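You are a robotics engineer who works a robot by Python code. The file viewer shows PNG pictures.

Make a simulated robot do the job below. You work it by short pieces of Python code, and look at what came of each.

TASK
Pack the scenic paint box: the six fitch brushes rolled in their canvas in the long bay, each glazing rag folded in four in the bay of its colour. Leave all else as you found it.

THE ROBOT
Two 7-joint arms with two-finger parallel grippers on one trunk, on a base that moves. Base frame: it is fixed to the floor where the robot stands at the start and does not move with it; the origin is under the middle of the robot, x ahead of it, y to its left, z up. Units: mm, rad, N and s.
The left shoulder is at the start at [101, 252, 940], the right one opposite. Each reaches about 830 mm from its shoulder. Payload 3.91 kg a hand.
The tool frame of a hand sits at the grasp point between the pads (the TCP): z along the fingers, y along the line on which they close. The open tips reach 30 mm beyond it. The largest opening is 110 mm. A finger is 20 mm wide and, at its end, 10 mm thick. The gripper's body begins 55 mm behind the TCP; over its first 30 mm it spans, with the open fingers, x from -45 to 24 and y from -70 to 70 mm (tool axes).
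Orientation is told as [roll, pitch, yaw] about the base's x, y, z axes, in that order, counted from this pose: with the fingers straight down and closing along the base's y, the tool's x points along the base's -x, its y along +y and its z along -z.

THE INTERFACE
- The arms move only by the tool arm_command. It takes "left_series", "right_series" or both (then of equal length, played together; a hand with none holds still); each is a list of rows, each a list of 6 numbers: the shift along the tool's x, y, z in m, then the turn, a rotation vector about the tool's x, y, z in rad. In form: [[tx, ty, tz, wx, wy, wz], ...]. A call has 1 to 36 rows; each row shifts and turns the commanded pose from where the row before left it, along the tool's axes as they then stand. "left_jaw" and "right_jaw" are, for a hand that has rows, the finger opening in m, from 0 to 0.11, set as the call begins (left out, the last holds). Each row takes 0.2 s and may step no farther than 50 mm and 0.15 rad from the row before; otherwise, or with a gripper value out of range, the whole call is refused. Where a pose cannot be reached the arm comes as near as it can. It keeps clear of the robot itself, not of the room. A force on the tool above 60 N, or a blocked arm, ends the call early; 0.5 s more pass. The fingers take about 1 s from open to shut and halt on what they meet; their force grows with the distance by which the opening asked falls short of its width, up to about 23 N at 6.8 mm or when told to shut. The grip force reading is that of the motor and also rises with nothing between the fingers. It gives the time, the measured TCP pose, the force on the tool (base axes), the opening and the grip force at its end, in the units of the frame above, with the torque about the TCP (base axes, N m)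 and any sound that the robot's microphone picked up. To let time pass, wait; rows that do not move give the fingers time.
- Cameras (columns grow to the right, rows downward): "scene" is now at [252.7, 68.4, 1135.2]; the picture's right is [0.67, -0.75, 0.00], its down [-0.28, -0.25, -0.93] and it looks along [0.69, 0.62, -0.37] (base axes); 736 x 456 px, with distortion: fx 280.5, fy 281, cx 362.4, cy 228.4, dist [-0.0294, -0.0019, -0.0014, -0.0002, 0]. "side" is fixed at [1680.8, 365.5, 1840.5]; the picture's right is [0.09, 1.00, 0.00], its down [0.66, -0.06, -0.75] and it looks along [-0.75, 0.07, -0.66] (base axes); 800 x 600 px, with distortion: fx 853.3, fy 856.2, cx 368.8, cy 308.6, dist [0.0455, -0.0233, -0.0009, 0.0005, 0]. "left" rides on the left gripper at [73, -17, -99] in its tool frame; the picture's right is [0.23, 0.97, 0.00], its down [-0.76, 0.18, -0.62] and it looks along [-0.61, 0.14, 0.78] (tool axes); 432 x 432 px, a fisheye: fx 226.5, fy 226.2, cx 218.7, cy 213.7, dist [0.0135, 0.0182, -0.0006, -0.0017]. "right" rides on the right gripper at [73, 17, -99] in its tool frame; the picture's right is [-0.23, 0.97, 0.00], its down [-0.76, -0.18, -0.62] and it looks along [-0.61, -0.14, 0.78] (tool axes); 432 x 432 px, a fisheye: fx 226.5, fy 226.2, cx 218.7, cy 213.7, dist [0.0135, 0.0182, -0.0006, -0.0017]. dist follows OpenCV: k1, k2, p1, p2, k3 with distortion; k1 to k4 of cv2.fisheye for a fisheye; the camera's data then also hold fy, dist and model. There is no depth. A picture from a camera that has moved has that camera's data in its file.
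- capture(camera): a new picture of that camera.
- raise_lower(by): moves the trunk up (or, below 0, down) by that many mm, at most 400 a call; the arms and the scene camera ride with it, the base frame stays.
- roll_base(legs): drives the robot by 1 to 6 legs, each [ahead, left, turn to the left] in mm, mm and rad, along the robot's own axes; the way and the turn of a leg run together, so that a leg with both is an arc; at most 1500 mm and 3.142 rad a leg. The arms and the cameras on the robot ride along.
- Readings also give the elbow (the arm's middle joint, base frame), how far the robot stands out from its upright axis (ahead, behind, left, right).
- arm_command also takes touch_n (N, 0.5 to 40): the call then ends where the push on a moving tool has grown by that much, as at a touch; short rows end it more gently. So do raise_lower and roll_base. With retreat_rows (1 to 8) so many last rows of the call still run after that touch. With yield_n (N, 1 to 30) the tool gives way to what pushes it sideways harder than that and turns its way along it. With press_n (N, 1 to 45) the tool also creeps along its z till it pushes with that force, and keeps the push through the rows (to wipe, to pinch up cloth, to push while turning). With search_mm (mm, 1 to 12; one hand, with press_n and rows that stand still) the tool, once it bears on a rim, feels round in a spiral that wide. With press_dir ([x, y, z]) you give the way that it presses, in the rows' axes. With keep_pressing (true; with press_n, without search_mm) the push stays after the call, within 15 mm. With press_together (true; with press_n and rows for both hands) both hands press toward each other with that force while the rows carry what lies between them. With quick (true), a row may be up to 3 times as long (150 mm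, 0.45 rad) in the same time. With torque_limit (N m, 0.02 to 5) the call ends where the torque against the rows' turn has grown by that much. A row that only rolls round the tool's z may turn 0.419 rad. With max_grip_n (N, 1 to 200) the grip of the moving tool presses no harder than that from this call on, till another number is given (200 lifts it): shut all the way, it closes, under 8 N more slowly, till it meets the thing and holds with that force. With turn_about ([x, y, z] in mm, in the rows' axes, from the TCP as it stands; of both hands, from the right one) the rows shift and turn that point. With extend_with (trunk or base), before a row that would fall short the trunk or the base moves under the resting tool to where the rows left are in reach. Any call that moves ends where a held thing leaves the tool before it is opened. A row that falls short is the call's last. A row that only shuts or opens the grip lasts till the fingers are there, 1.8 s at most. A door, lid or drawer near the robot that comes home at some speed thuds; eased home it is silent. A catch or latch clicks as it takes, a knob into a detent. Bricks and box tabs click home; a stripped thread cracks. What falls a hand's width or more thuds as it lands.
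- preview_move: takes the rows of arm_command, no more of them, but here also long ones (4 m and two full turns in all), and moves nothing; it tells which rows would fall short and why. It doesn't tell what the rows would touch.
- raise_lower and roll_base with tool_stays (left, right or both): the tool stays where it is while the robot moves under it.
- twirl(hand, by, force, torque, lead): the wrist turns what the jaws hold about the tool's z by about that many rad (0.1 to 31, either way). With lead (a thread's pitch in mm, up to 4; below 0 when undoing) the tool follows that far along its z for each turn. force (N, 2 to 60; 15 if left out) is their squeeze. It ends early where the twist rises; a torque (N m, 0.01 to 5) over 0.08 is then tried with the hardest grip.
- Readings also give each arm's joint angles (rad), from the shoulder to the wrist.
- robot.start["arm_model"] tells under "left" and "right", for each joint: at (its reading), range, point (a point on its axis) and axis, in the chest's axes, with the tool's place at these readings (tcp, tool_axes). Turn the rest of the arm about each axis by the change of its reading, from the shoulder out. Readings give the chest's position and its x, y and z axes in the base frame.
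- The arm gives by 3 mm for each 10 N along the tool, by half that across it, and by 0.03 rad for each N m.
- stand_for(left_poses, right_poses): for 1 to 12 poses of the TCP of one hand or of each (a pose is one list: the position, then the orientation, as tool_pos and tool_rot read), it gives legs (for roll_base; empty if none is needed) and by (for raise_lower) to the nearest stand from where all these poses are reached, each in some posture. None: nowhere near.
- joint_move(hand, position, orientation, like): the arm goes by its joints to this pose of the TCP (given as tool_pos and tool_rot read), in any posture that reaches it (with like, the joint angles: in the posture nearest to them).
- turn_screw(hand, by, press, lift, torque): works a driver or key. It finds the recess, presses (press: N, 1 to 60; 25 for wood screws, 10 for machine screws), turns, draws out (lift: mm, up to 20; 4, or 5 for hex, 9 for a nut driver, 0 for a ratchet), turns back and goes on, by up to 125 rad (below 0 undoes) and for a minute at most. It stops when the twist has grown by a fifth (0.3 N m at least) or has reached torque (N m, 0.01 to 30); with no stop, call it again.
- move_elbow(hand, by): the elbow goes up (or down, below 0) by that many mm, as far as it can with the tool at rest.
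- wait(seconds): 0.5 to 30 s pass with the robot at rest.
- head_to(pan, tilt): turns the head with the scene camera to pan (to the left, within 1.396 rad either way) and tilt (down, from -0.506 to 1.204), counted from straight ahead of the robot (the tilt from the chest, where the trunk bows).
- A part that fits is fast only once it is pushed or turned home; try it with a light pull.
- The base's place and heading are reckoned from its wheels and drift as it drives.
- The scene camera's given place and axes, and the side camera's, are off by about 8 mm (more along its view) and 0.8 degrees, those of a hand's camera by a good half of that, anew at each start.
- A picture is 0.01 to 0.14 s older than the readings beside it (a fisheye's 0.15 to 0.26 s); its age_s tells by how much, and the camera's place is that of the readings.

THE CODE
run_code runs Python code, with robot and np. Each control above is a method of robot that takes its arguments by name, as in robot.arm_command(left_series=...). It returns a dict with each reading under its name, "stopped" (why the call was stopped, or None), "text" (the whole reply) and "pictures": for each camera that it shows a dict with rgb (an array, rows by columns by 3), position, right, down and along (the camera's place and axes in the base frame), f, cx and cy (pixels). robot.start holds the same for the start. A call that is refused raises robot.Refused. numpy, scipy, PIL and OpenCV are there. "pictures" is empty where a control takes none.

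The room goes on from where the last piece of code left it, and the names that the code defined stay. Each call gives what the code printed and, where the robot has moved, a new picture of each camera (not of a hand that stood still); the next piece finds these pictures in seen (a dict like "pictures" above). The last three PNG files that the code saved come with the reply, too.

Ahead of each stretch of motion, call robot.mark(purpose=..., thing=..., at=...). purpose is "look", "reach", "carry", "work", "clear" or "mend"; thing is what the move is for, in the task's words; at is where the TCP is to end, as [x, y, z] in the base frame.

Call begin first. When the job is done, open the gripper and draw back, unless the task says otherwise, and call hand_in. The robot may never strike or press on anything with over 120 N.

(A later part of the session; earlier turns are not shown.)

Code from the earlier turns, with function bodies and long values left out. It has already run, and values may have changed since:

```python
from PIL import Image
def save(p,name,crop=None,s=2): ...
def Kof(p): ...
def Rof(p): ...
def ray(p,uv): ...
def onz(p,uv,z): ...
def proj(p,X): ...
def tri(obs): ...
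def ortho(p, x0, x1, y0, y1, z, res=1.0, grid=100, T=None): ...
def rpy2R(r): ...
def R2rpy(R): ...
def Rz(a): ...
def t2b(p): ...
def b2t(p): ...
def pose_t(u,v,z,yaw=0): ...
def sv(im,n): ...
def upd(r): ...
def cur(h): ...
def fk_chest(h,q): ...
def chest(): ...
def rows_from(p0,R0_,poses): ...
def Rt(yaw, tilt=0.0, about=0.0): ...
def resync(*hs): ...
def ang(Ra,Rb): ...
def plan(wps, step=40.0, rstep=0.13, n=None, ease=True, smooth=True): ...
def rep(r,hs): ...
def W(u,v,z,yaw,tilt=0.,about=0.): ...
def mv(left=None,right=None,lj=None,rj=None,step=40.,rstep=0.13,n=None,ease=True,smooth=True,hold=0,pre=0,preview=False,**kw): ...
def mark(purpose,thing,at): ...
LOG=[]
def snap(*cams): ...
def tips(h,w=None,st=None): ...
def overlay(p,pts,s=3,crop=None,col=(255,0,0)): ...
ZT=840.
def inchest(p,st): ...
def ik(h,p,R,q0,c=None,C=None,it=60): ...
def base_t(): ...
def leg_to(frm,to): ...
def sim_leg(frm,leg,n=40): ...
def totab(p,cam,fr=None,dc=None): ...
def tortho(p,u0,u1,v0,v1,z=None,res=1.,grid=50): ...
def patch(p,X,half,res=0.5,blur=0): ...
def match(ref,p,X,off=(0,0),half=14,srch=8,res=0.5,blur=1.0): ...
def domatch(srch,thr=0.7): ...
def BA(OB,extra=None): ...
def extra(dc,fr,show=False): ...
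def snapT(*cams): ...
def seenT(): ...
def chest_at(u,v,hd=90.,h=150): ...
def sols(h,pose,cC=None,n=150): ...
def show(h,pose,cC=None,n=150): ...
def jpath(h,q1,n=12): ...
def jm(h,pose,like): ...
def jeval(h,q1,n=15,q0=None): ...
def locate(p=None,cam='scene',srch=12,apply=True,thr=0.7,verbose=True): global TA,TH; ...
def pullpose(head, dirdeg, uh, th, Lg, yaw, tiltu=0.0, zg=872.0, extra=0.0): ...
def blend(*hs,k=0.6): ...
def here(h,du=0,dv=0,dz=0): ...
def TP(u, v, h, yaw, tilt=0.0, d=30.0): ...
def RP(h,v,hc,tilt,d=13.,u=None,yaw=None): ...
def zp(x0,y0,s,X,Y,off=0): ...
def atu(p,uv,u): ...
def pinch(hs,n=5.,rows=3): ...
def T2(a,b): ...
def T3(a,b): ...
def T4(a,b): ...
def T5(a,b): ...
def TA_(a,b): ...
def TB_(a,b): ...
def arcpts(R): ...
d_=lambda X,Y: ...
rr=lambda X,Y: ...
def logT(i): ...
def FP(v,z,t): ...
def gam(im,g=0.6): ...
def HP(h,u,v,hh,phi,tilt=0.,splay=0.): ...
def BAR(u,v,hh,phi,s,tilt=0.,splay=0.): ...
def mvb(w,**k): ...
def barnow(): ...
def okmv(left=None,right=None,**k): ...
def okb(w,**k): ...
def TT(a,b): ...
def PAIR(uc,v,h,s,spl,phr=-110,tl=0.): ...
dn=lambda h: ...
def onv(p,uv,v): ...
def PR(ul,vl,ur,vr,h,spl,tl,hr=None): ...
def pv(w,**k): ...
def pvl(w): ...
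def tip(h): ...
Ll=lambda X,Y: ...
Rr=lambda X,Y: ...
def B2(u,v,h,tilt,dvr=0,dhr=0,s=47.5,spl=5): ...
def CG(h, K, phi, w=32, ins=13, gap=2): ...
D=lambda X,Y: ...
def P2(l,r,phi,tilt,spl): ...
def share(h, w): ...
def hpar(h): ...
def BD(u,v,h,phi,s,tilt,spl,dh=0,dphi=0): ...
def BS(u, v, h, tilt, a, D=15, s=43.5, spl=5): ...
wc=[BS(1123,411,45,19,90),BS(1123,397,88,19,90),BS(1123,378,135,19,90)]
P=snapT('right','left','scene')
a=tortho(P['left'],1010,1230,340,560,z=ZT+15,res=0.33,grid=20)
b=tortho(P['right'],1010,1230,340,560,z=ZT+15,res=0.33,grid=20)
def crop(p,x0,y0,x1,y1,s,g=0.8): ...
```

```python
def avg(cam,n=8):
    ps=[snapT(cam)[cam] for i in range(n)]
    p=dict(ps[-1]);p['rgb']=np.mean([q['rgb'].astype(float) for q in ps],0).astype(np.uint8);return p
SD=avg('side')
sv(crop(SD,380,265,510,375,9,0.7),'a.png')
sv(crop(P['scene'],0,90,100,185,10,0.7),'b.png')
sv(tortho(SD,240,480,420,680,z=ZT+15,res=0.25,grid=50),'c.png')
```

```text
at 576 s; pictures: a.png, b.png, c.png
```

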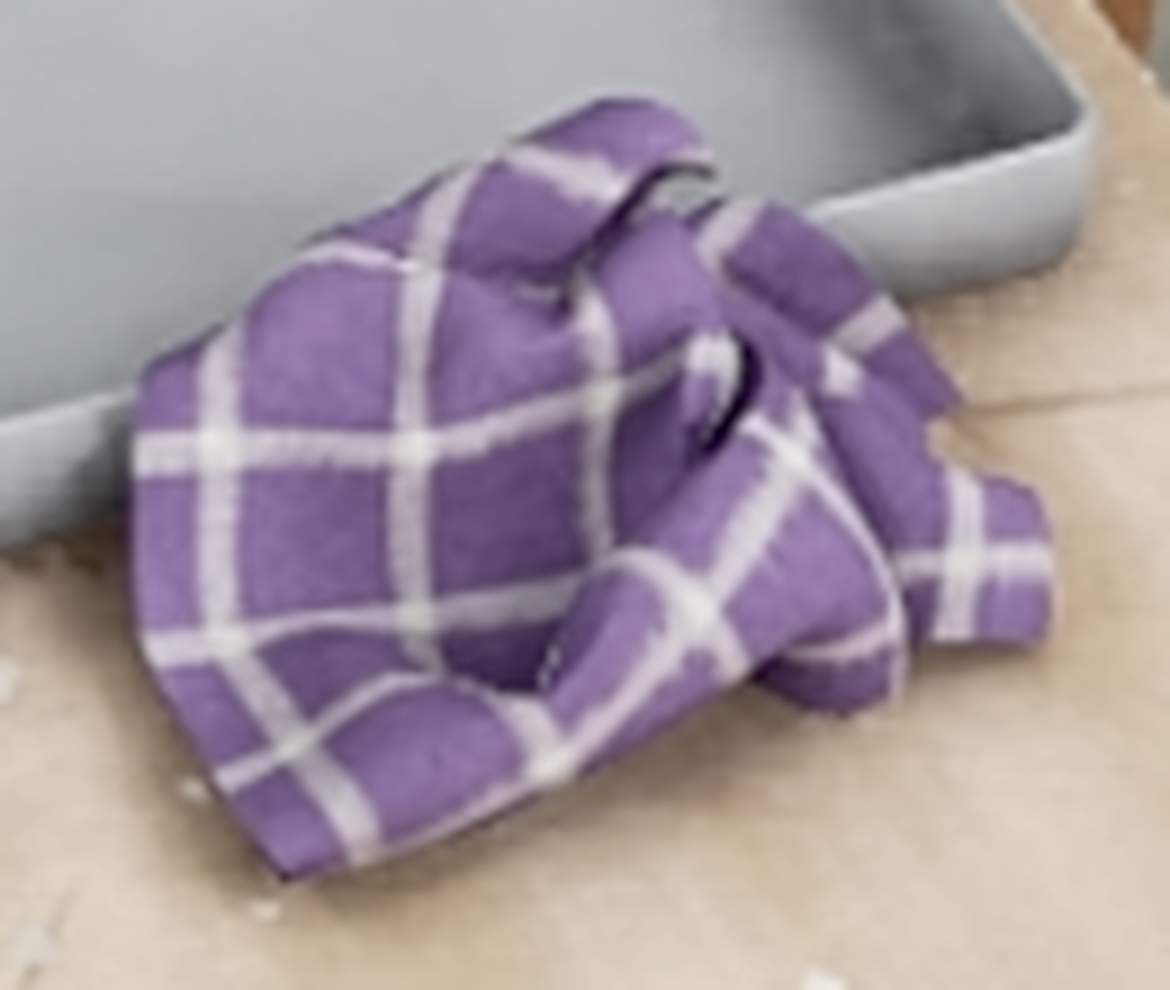

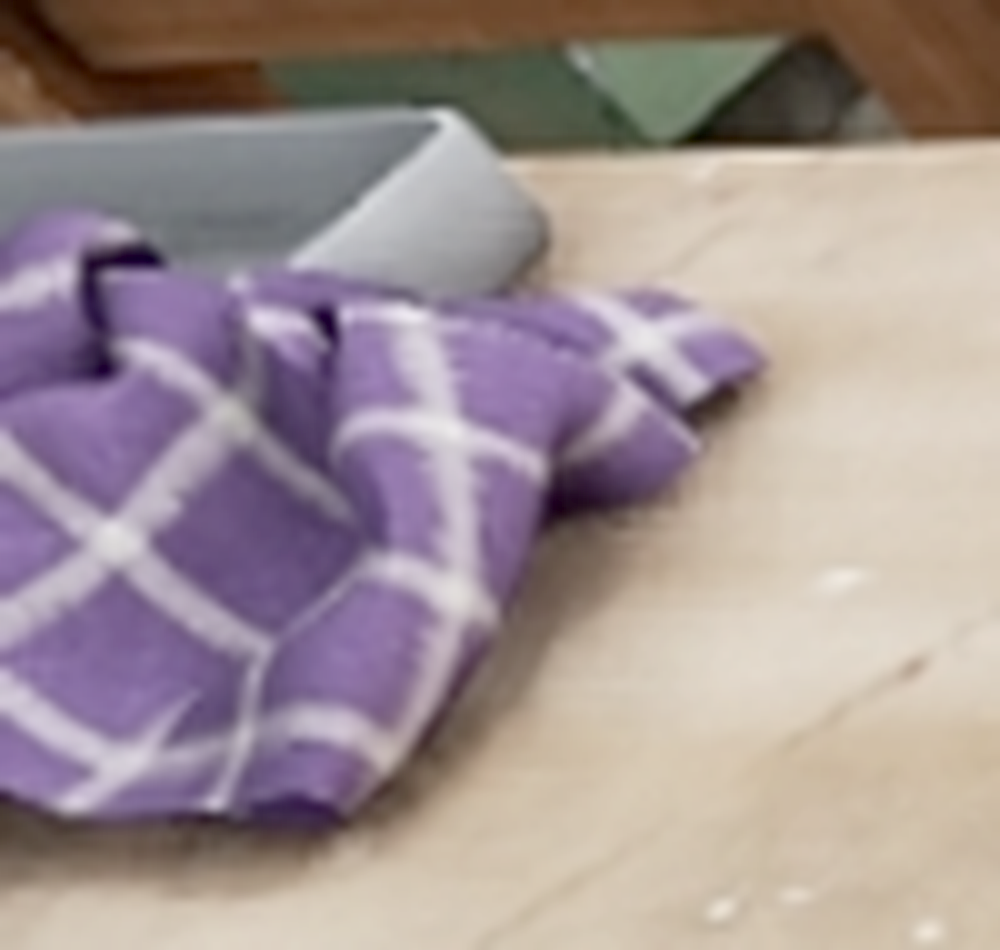

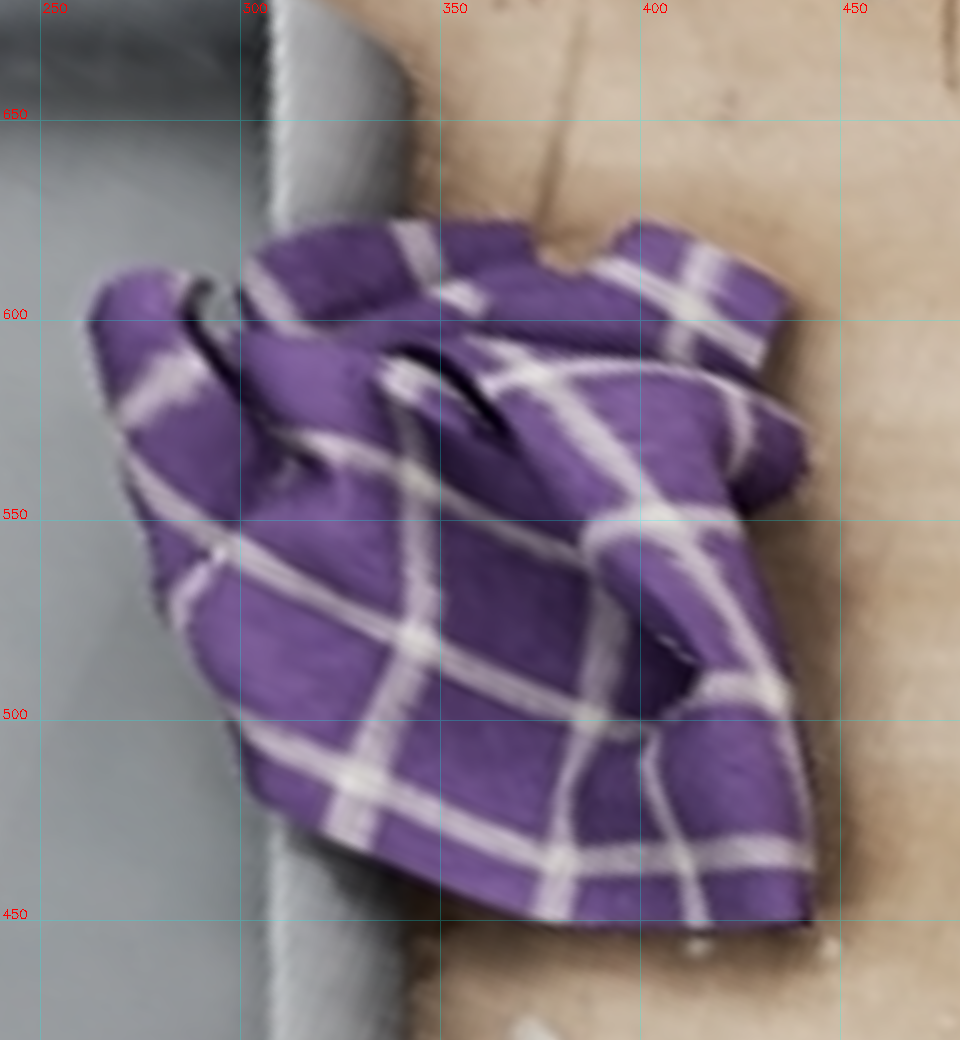

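```python
mark('reach','purple rag',[520,435,ZT+135])
r=upd(robot.roll_base(legs=[leg_to(base_t(),[495,-112,np.pi/2])]));print(r['stopped']);resync();locate()
print(base_t(),tip('left'),tip('right'))
P=snapT('right','left','side');P['scene']=avg('scene')
sv(tortho(P['scene'],200,480,420,680,z=ZT+12,res=0.27,grid=50),'a.png')
```

```text
None
locate scene n 10 of 10 shift [ 3.9 -2.2] at [667.4 344.1] turn 0.07 rms 0.44
 base [ 502.6 -119.4   90.1]
[ 502.6 -119.4    1.6] [477.6 427.9 134.1] [565.2 441.8 133.8]
at 582 s; pictures: scene, right, left, side, a.png
```

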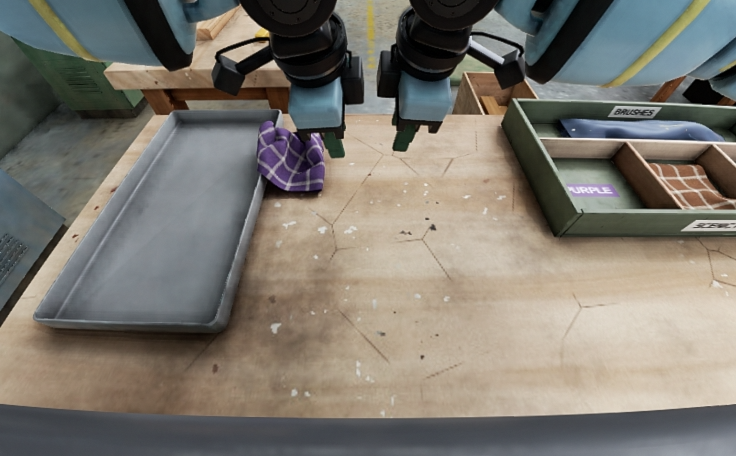

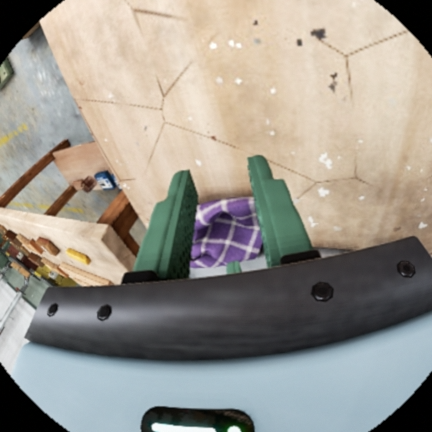

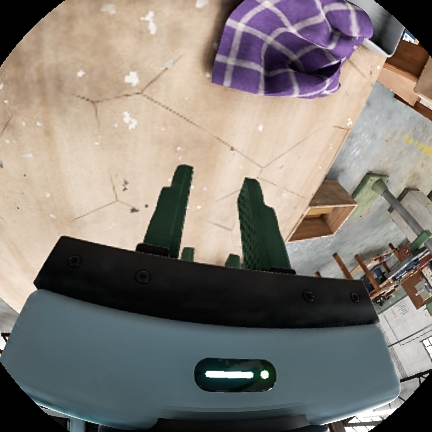

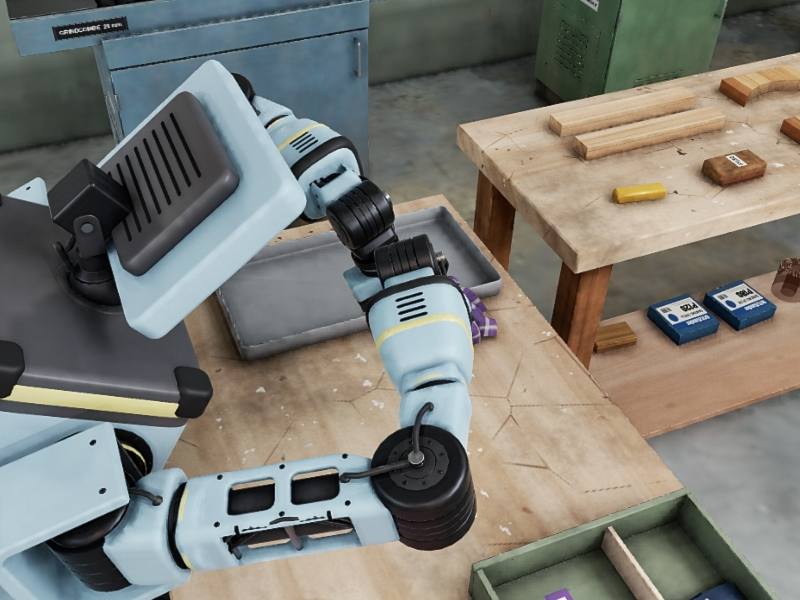

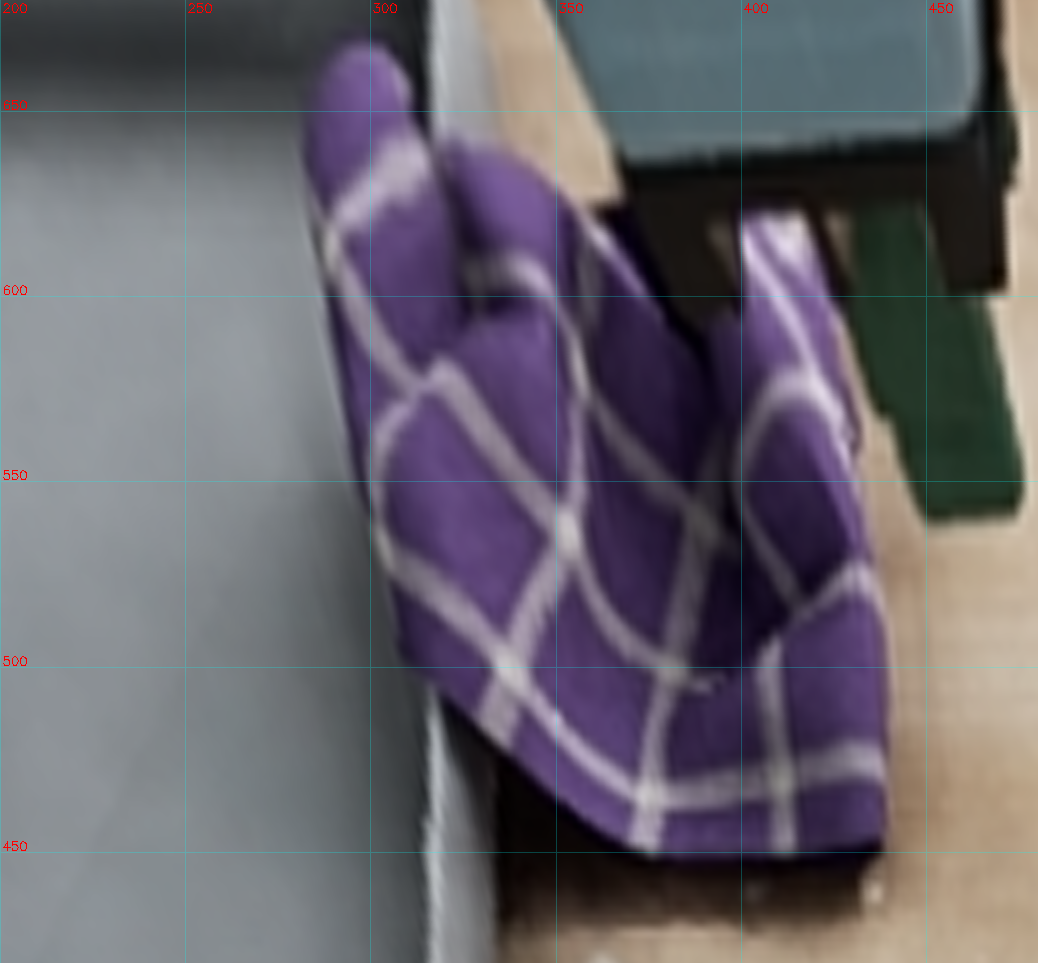

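```python
P['left']=avg('left');P['right']=avg('right')
sv(crop(P['left'],200,0,390,110,7,0.65),'a.png')
sv(crop(P['scene'],245,110,345,205,11,0.55),'b.png')
sv(crop(P['right'],180,185,280,280,10,0.7),'c.png')
```

```text
at 582 s; pictures: a.png, b.png, c.png
```

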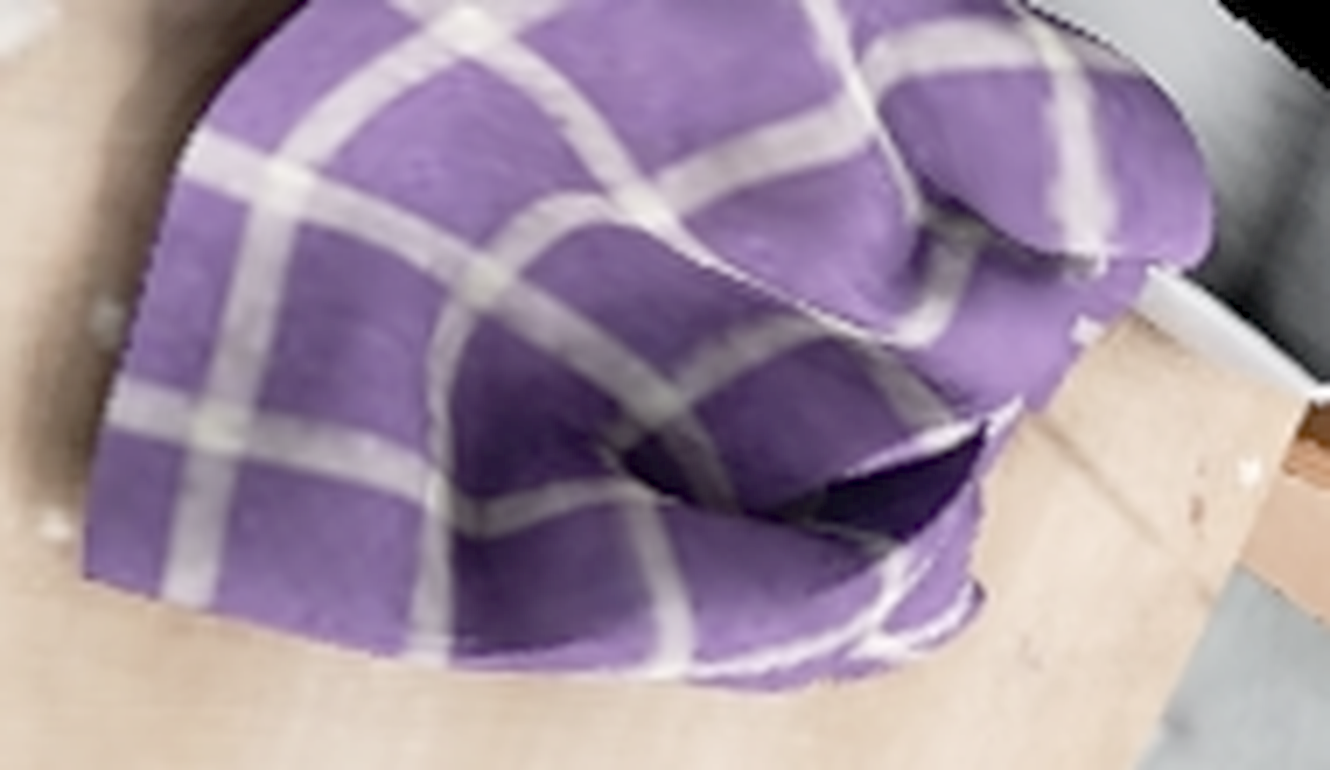

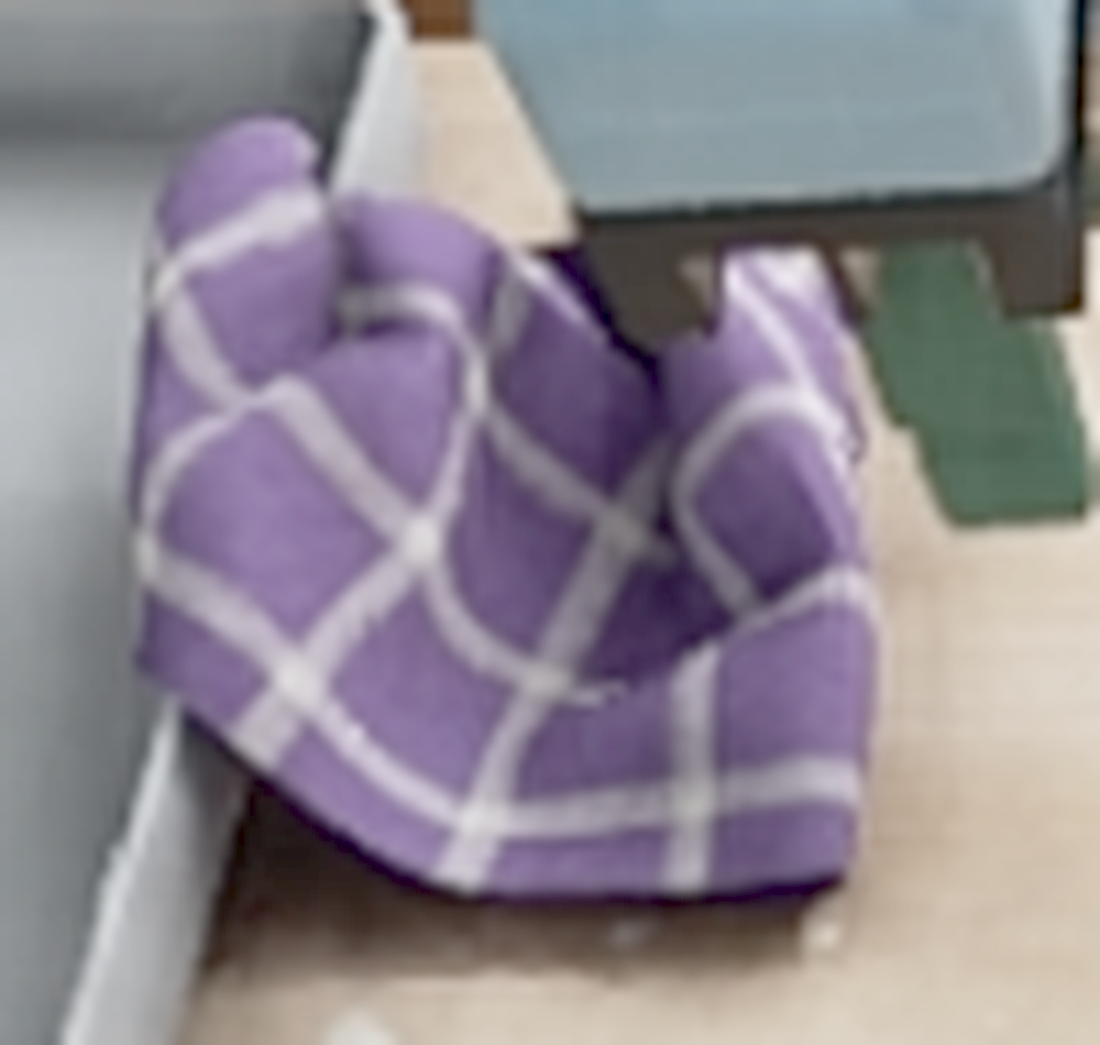

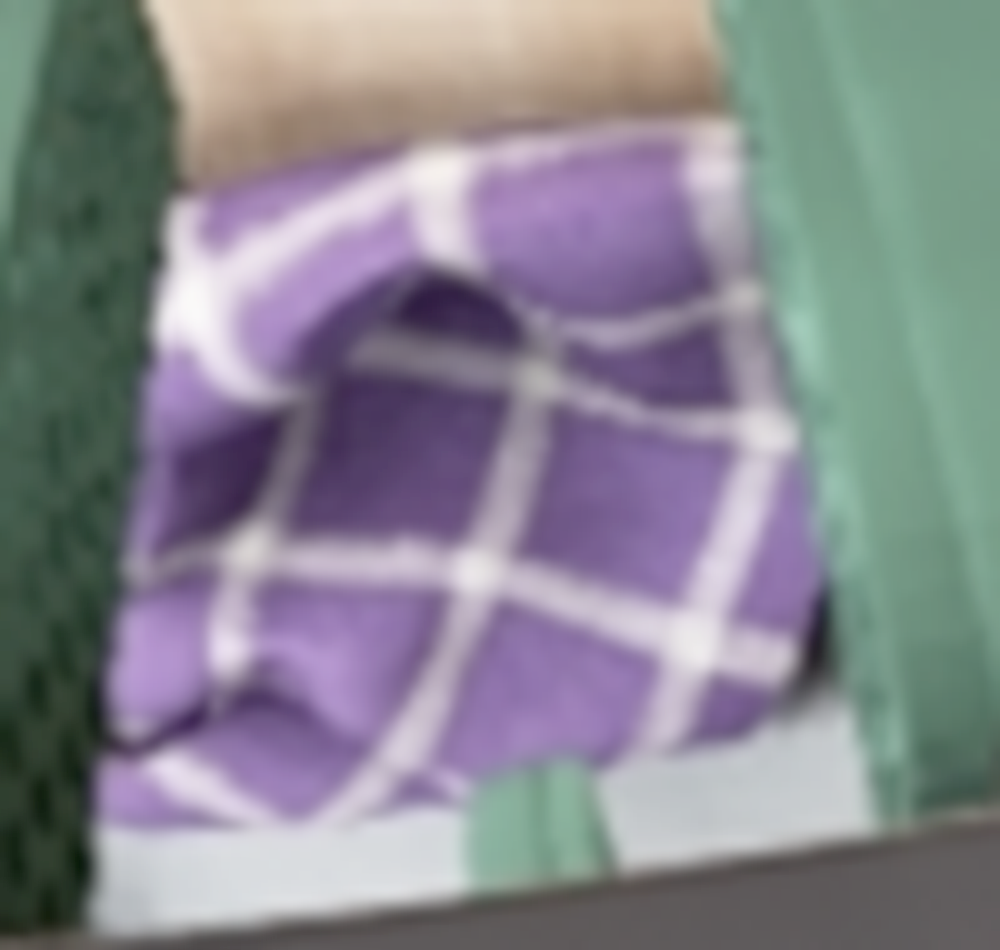

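```python
S,Lc=P['scene'],P['left']
def T3(nm,*o):
    p,e=tri(list(o));print(nm,np.round(p-[0,0,ZT],1),e)
T3('e2',(S,(307.7,190.5)),(Lc,(215.7,57.1)),(SD,(404.7,352)))
T3('corner',(S,(321.8,189.5)),(Lc,(212.1,82.4)),(SD,(411.7,362.6)))
T3('e3',(S,(245+465/11,110+888/11)),(Lc,(200+195/7,145/7)),(SD,(380+150/9,265+652/9)))
T3('e4',(S,(245+258/11,110+745/11)),(SD,(380+135/9,265+452/9)))
T3('x44',(S,(245+303/11,110+685/11)),(SD,(380+220/9,265+448/9)))
T3('x42',(S,(245+420/11,110+542/11)),(SD,(380+412/9,265+447/9)),(Lc,(200+468/7,28/7)))
T3('x32',(S,(245+548/11,110+682/11)),(SD,(380+415/9,265+612/9)),(Lc,(200+485/7,285/7)))
T3('x21',(S,(245+695/11,110+797/11)),(SD,(380+295/9,265+742/9)),(Lc,(200+215/7,430/7)))
T3('ridge2',(S,(245+850/11,110+578/11)),(SD,(380+548/9,265+765/9)),(Lc,(200+432/7,655/7)))
T3('ridge3',(S,(245+810/11,110+405/11)),(SD,(380+700/9,265+615/9)),(Lc,(200+675/7,668/7)))
S2=avg('scene',24)
im=S2['rgb'][172:204,270:334].astype(float)
im=np.clip((im/255)**0.4*330-20,0,255).astype(np.uint8)
sv(np.array(Image.fromarray(im).resize((64*18,32*18),Image.BICUBIC)),'a.png')
print(len(LOG))
```

```text
e2 [412.  450.7  10. ] [1.0, 1.1, 0.6]
corner [438.8 452.1  10.8] [0.3, 0.1, 0.4]
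e3 [372.3 454.    6.8] [1.9, 1.2, 0.8]
e4 [344.2 462.   31.7] [0.4, 0.4]
x44 [348.1 477.8  30.4] [0.6, 0.6]
x42 [356.2 500.7  29. ] [11.8, 12.3, 23.2]
x32 [379.6 505.3   5.6] [1.2, 0.7, 0.5]
x21 [412.5 465.   16.1] [0.6, 0.3, 0.7]
ridge2 [438.4 505.5  24.3] [3.5, 3.9, 0.4]
ridge3 [428.1 540.   37.5] [0.2, 1.6, 1.4]
231
at 582 s; pictures: a.png
```

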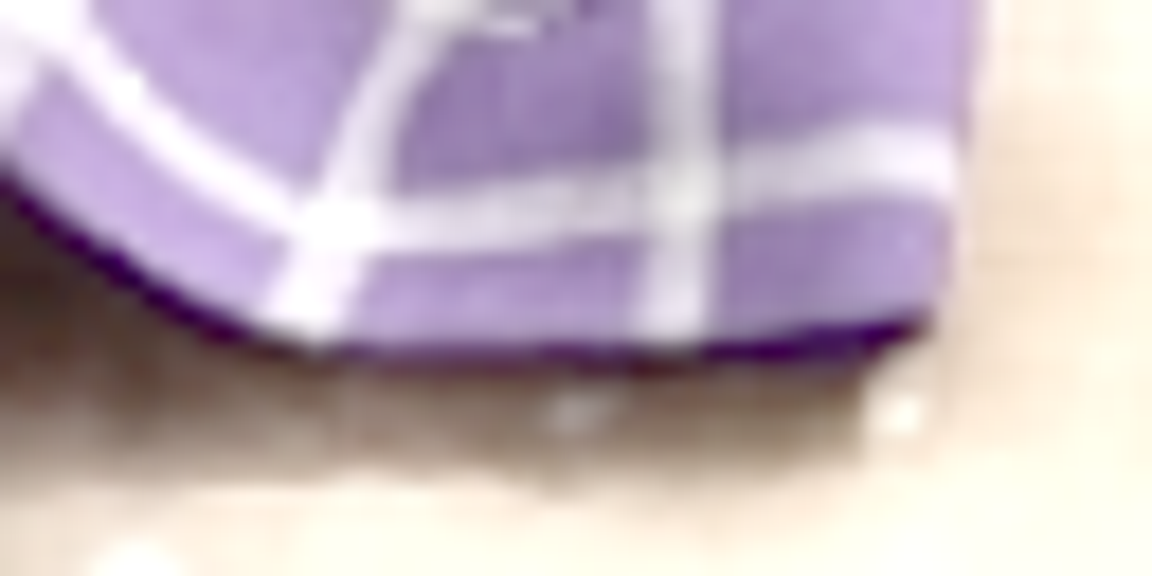

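```python
resync()
L=[HP('left',370,430,140,0,14,3),HP('left',265,440,130,0,8,0)]
R=[HP('right',480,456,105,0,9,2),HP('right',427,465,42,0,2.5,0)]
print(pvl(list(zip(L,R))+[(L[-1],HP('right',427,465,3,0,2.5,0))]))
mark('reach','purple rag',[427,465,ZT+42])
r=okmv(L,R,lj=36,rj=36,step=30)
P=snapT('right','left','scene')
print(tip('left'),tip('right'))
sv(np.hstack([crop(P[c],60,20,400,300,2.2,0.8) for c in('left','right')]),'a.png')
sv(np.hstack([tortho(P['left'],240,480,420,660,z=ZT+12,res=0.35,grid=20),tortho(P['right'],240,480,420,660,z=ZT+8,res=0.35,grid=20)]),'b.png')
```

```text
every row is in reach
9 rows: every row is in reach
t=584.4 stopped=None
 left T[ 265.3  435.3 1002. ] err [ 0.3 -0.5  2.3] 0.004 F[ 0.4 -0.5 -0.2] w=35.4 g=0.0 q=[ 2.5   0.77 -1.8   1.72  1.75 -1.5  -0.65] elb=[  38.5  195.3 1176.5]
 right T[427.7 462.4 912.4] err [ 0.7 -1.2  0.4] 0.005 F[ 0.4 -1.2  0.7] w=36.1 g=0.0 q=[ 2.16 -0.12 -1.61  0.96  1.6  -1.55 -0.5 ] elb=[ 682.1  286.5 1104.8]
  > left joints allow a turn about the tool's z of: [2.269, -3.665]
  > right joints allow a turn about the tool's z of: [3.491, -2.443]
  > stops so far: 1
[265.3 439.5 132.3] [427.8 463.7  42.4]
at 584 s; pictures: scene, right, left, side, a.png, b.png
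```

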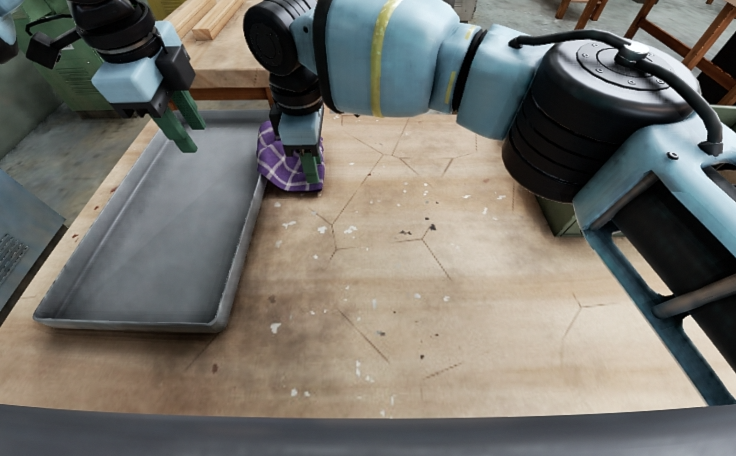

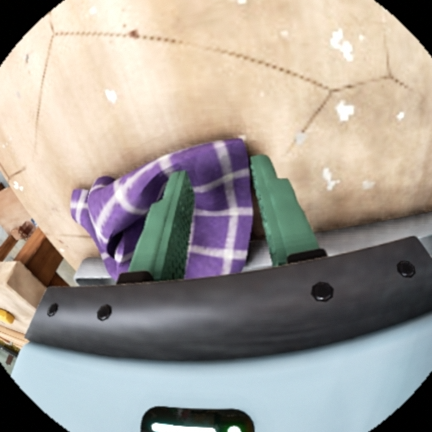

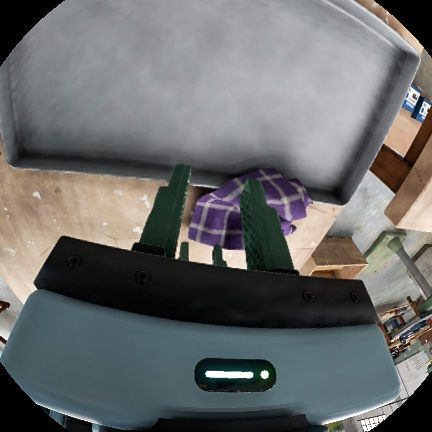

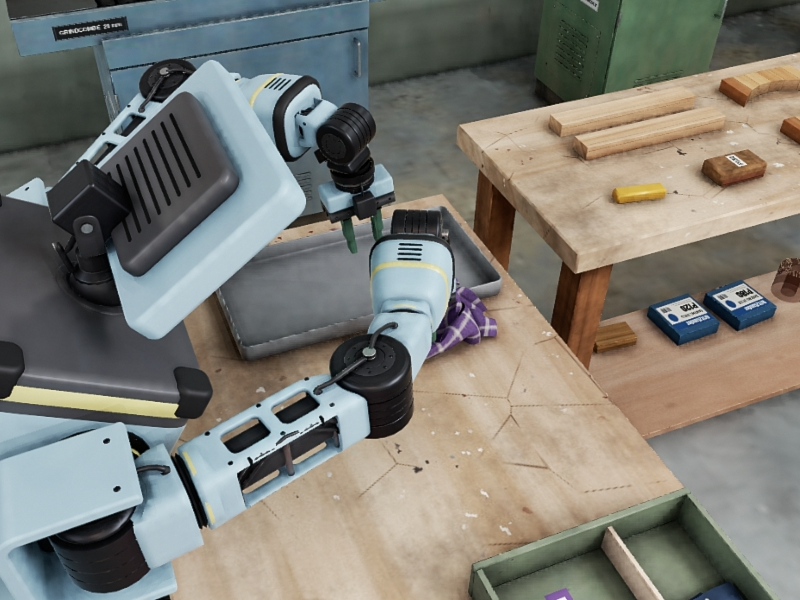

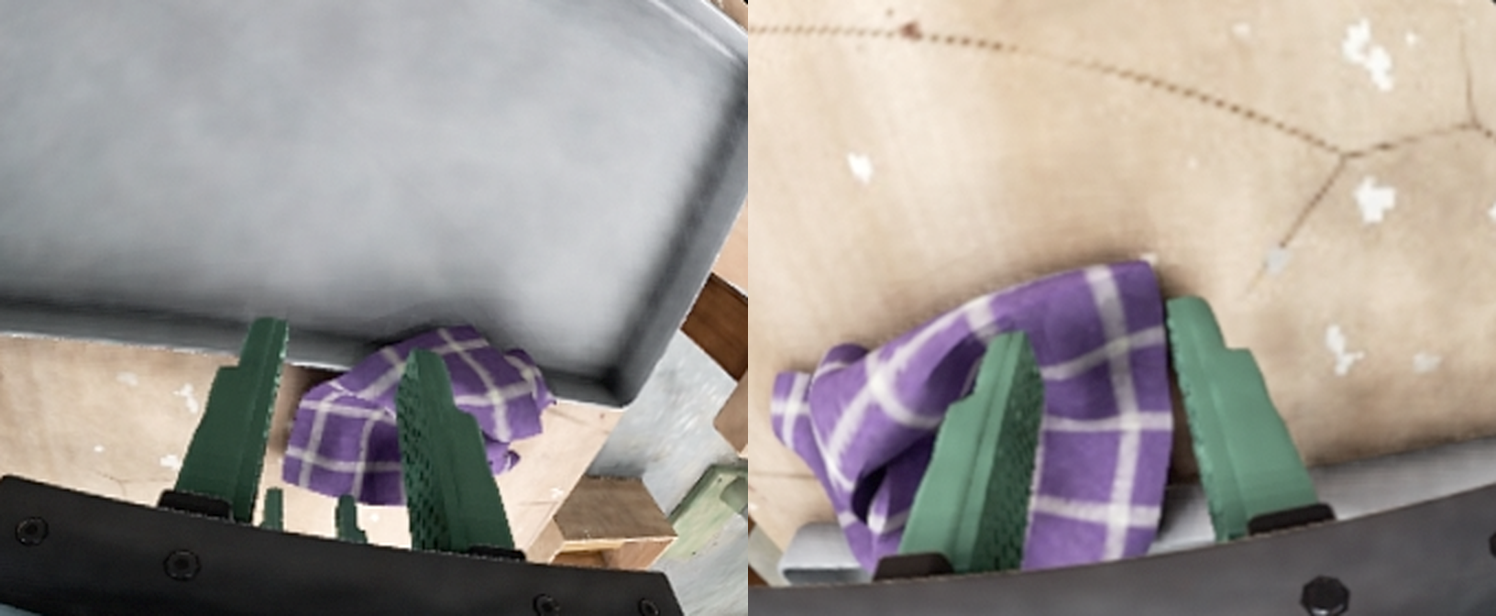

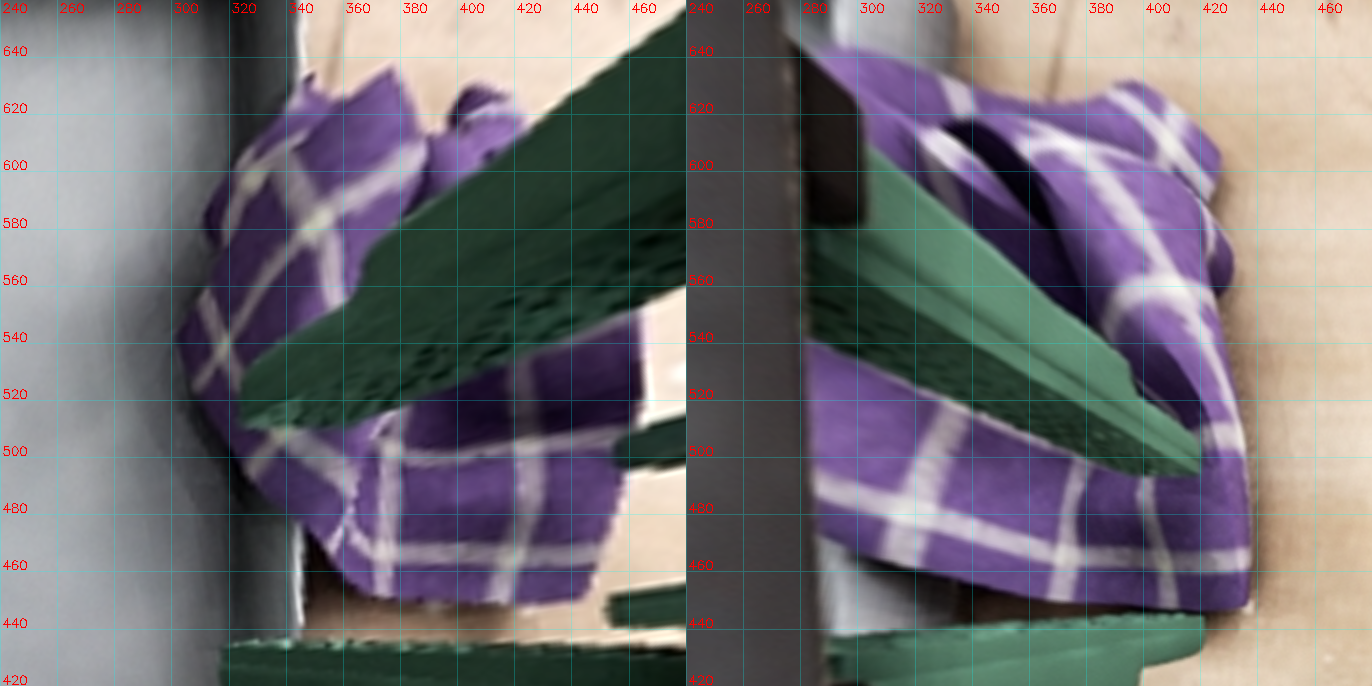

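```python
P['left']=avg('left',12)
sv(crop(P['left'],180,155,325,260,9,0.55),'a.png')
```

```text
at 584 s; pictures: a.png
```

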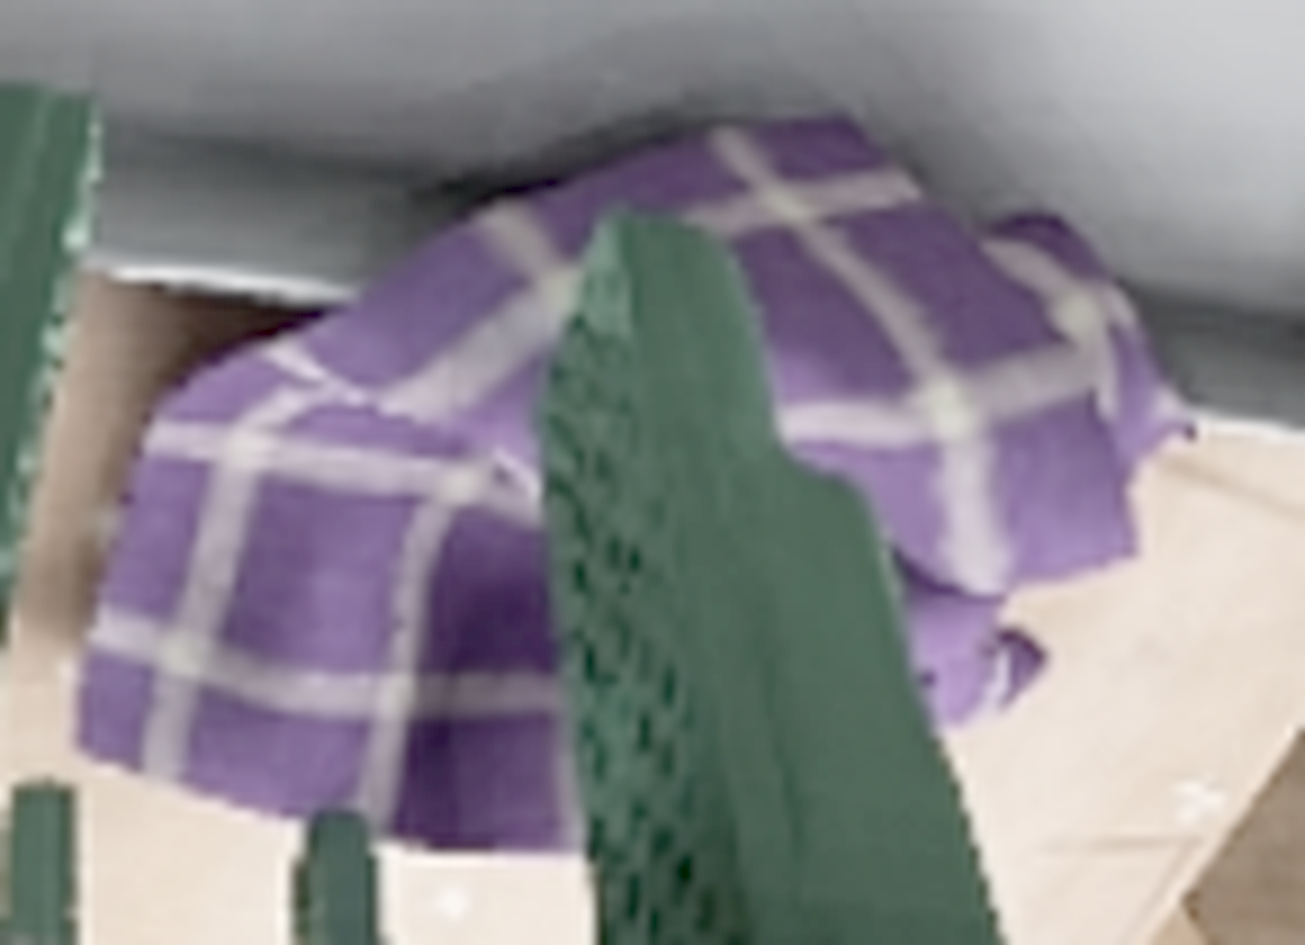

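```python
mark('reach','purple rag',[426,462,ZT+2])
r=mv(right=[HP('right',426,462.5,5,0,2.5,0)],step=14)
r=pinch(['right'],5.)
P=snapT('right','left','scene')
print(tip('right'))
sv(np.hstack([crop(P[c],60,20,400,300,2.2,0.8) for c in('left','right')]),'a.png')
```

```text
t=585.6 stopped=None
 right T[426.5 460.2 875.3] err [ 0.5 -1.   0.3] 0.003 F[-0.1  0.4  1. ] w=36.1 g=0.1 q=[ 2.1  -0.12 -1.63  0.98  1.56 -1.5  -0.48] elb=[ 681.4  283.2 1080.5]
  > right joints allow a turn about the tool's z of: [3.491, -2.443]
  > stops so far: 1
t=586.4 stopped=None
 right T[425.4 460.1 870.9] err [-0.6 -1.1 -4.1] 0.006 F[ 0.1 -0.6  3.8] w=36.1 g=0.0 q=[ 2.09 -0.12 -1.63  0.98  1.55 -1.49 -0.48] elb=[ 686.1  284.2 1078.6]
  > right joints allow a turn about the tool's z of: [3.491, -2.443]
  > stops so far: 1
  resync right
t=587.6 stopped=None
 right T[425.4 459.8 873.1] err [ 0.  -0.3  2.2] 0.005 F[-1.5  0.4  4.5] w=3.1 g=22.7 q=[ 2.1  -0.11 -1.63  0.98  1.55 -1.49 -0.47] elb=[ 686.1  284.2 1078.6]
  > right joints allow a turn about the tool's z of: [3.491, -2.443]
  > stops so far: 1
  resync right
[425.4 461.3   3.1]
at 588 s; pictures: scene, right, side, a.png
```

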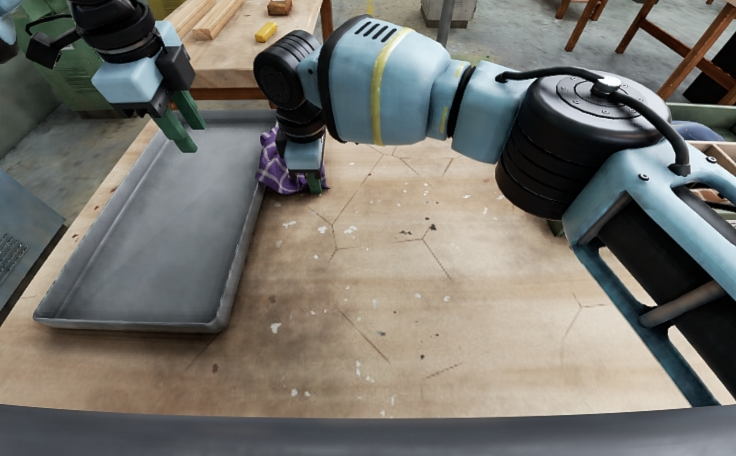

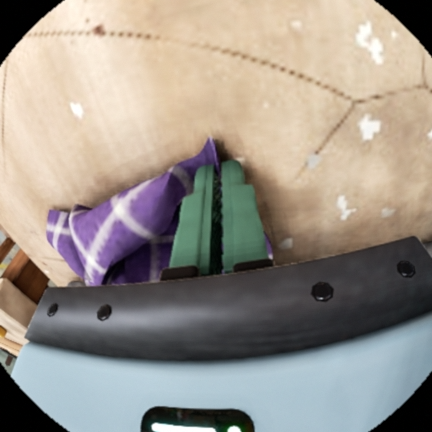

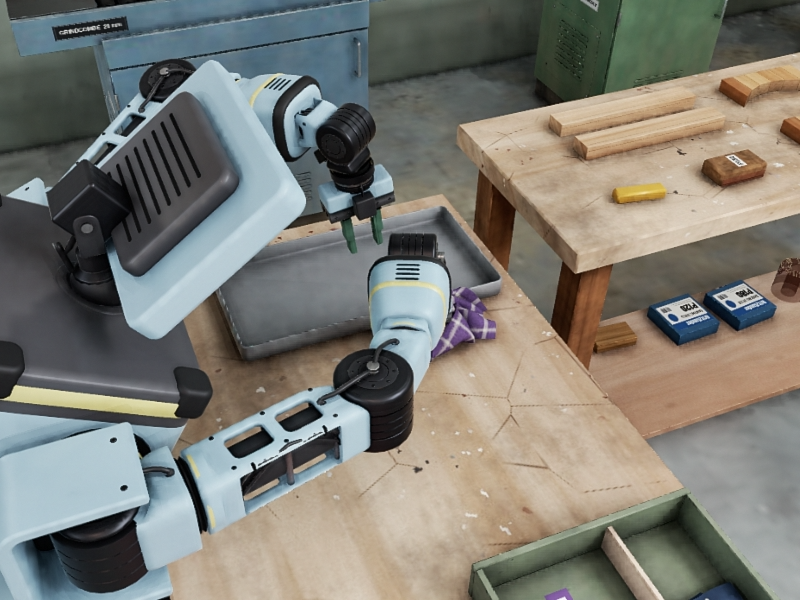

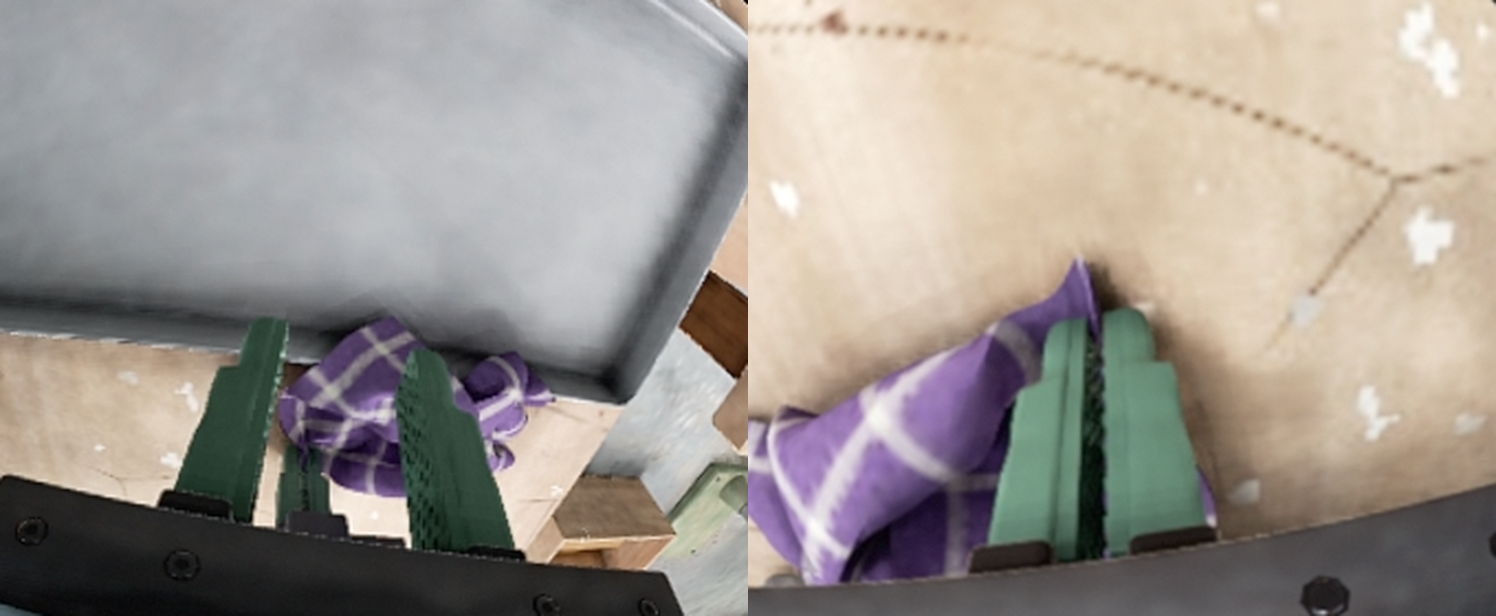

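```python
R=[HP('right',450,454,28,-5,3,0),HP('right',530,425,42,-12,3,3),HP('right',625,385,30,-15,3,3)]
L=[HP('left',285,438,130,-3,7,0),HP('left',330,432,120,-8,5,0),HP('left',395,425,100,-12,3,0)]
mark('carry','purple rag',[625,385,ZT+30])
r=okmv(L,R,step=22)
P=snapT('right','left','scene','side')
sv(np.hstack([crop(P[c],60,20,400,300,2.2,0.8) for c in('left','right')]),'a.png')
sv(tortho(P['scene'],320,680,330,640,z=ZT+5,res=0.35,grid=50),'b.png')
sv(tortho(P['left'],320,680,330,640,z=ZT+5,res=0.35,grid=50),'c.png')
```

```text
12 rows: every row is in reach
t=590.5 stopped=None
 left T[395.8 423.  971.2] err [ 1.1 -0.4  1.2] 0.002 F[-0.   0.6  0.2] w=35.4 g=0.0 q=[ 2.41  0.46 -1.76  1.62  1.8  -1.47 -0.65] elb=[ 126.2  253.9 1174.1]
 right T[627.6 383.1 897.2] err [ 1.5  0.  -2.7] 0.011 F[-0.1 -0.3  0.2] w=3.1 g=23.3 q=[ 2.13  0.6  -1.6   1.86  1.54 -1.5  -0.05] elb=[ 917.   248.3 1089.2]
  > left joints allow a turn about the tool's z of: [2.269, -4.014]
  > right joints allow a turn about the tool's z of: [2.967, -2.967]
  > stops so far: 1
at 590 s; pictures: scene, right, left, side, a.png, b.png, c.png
```

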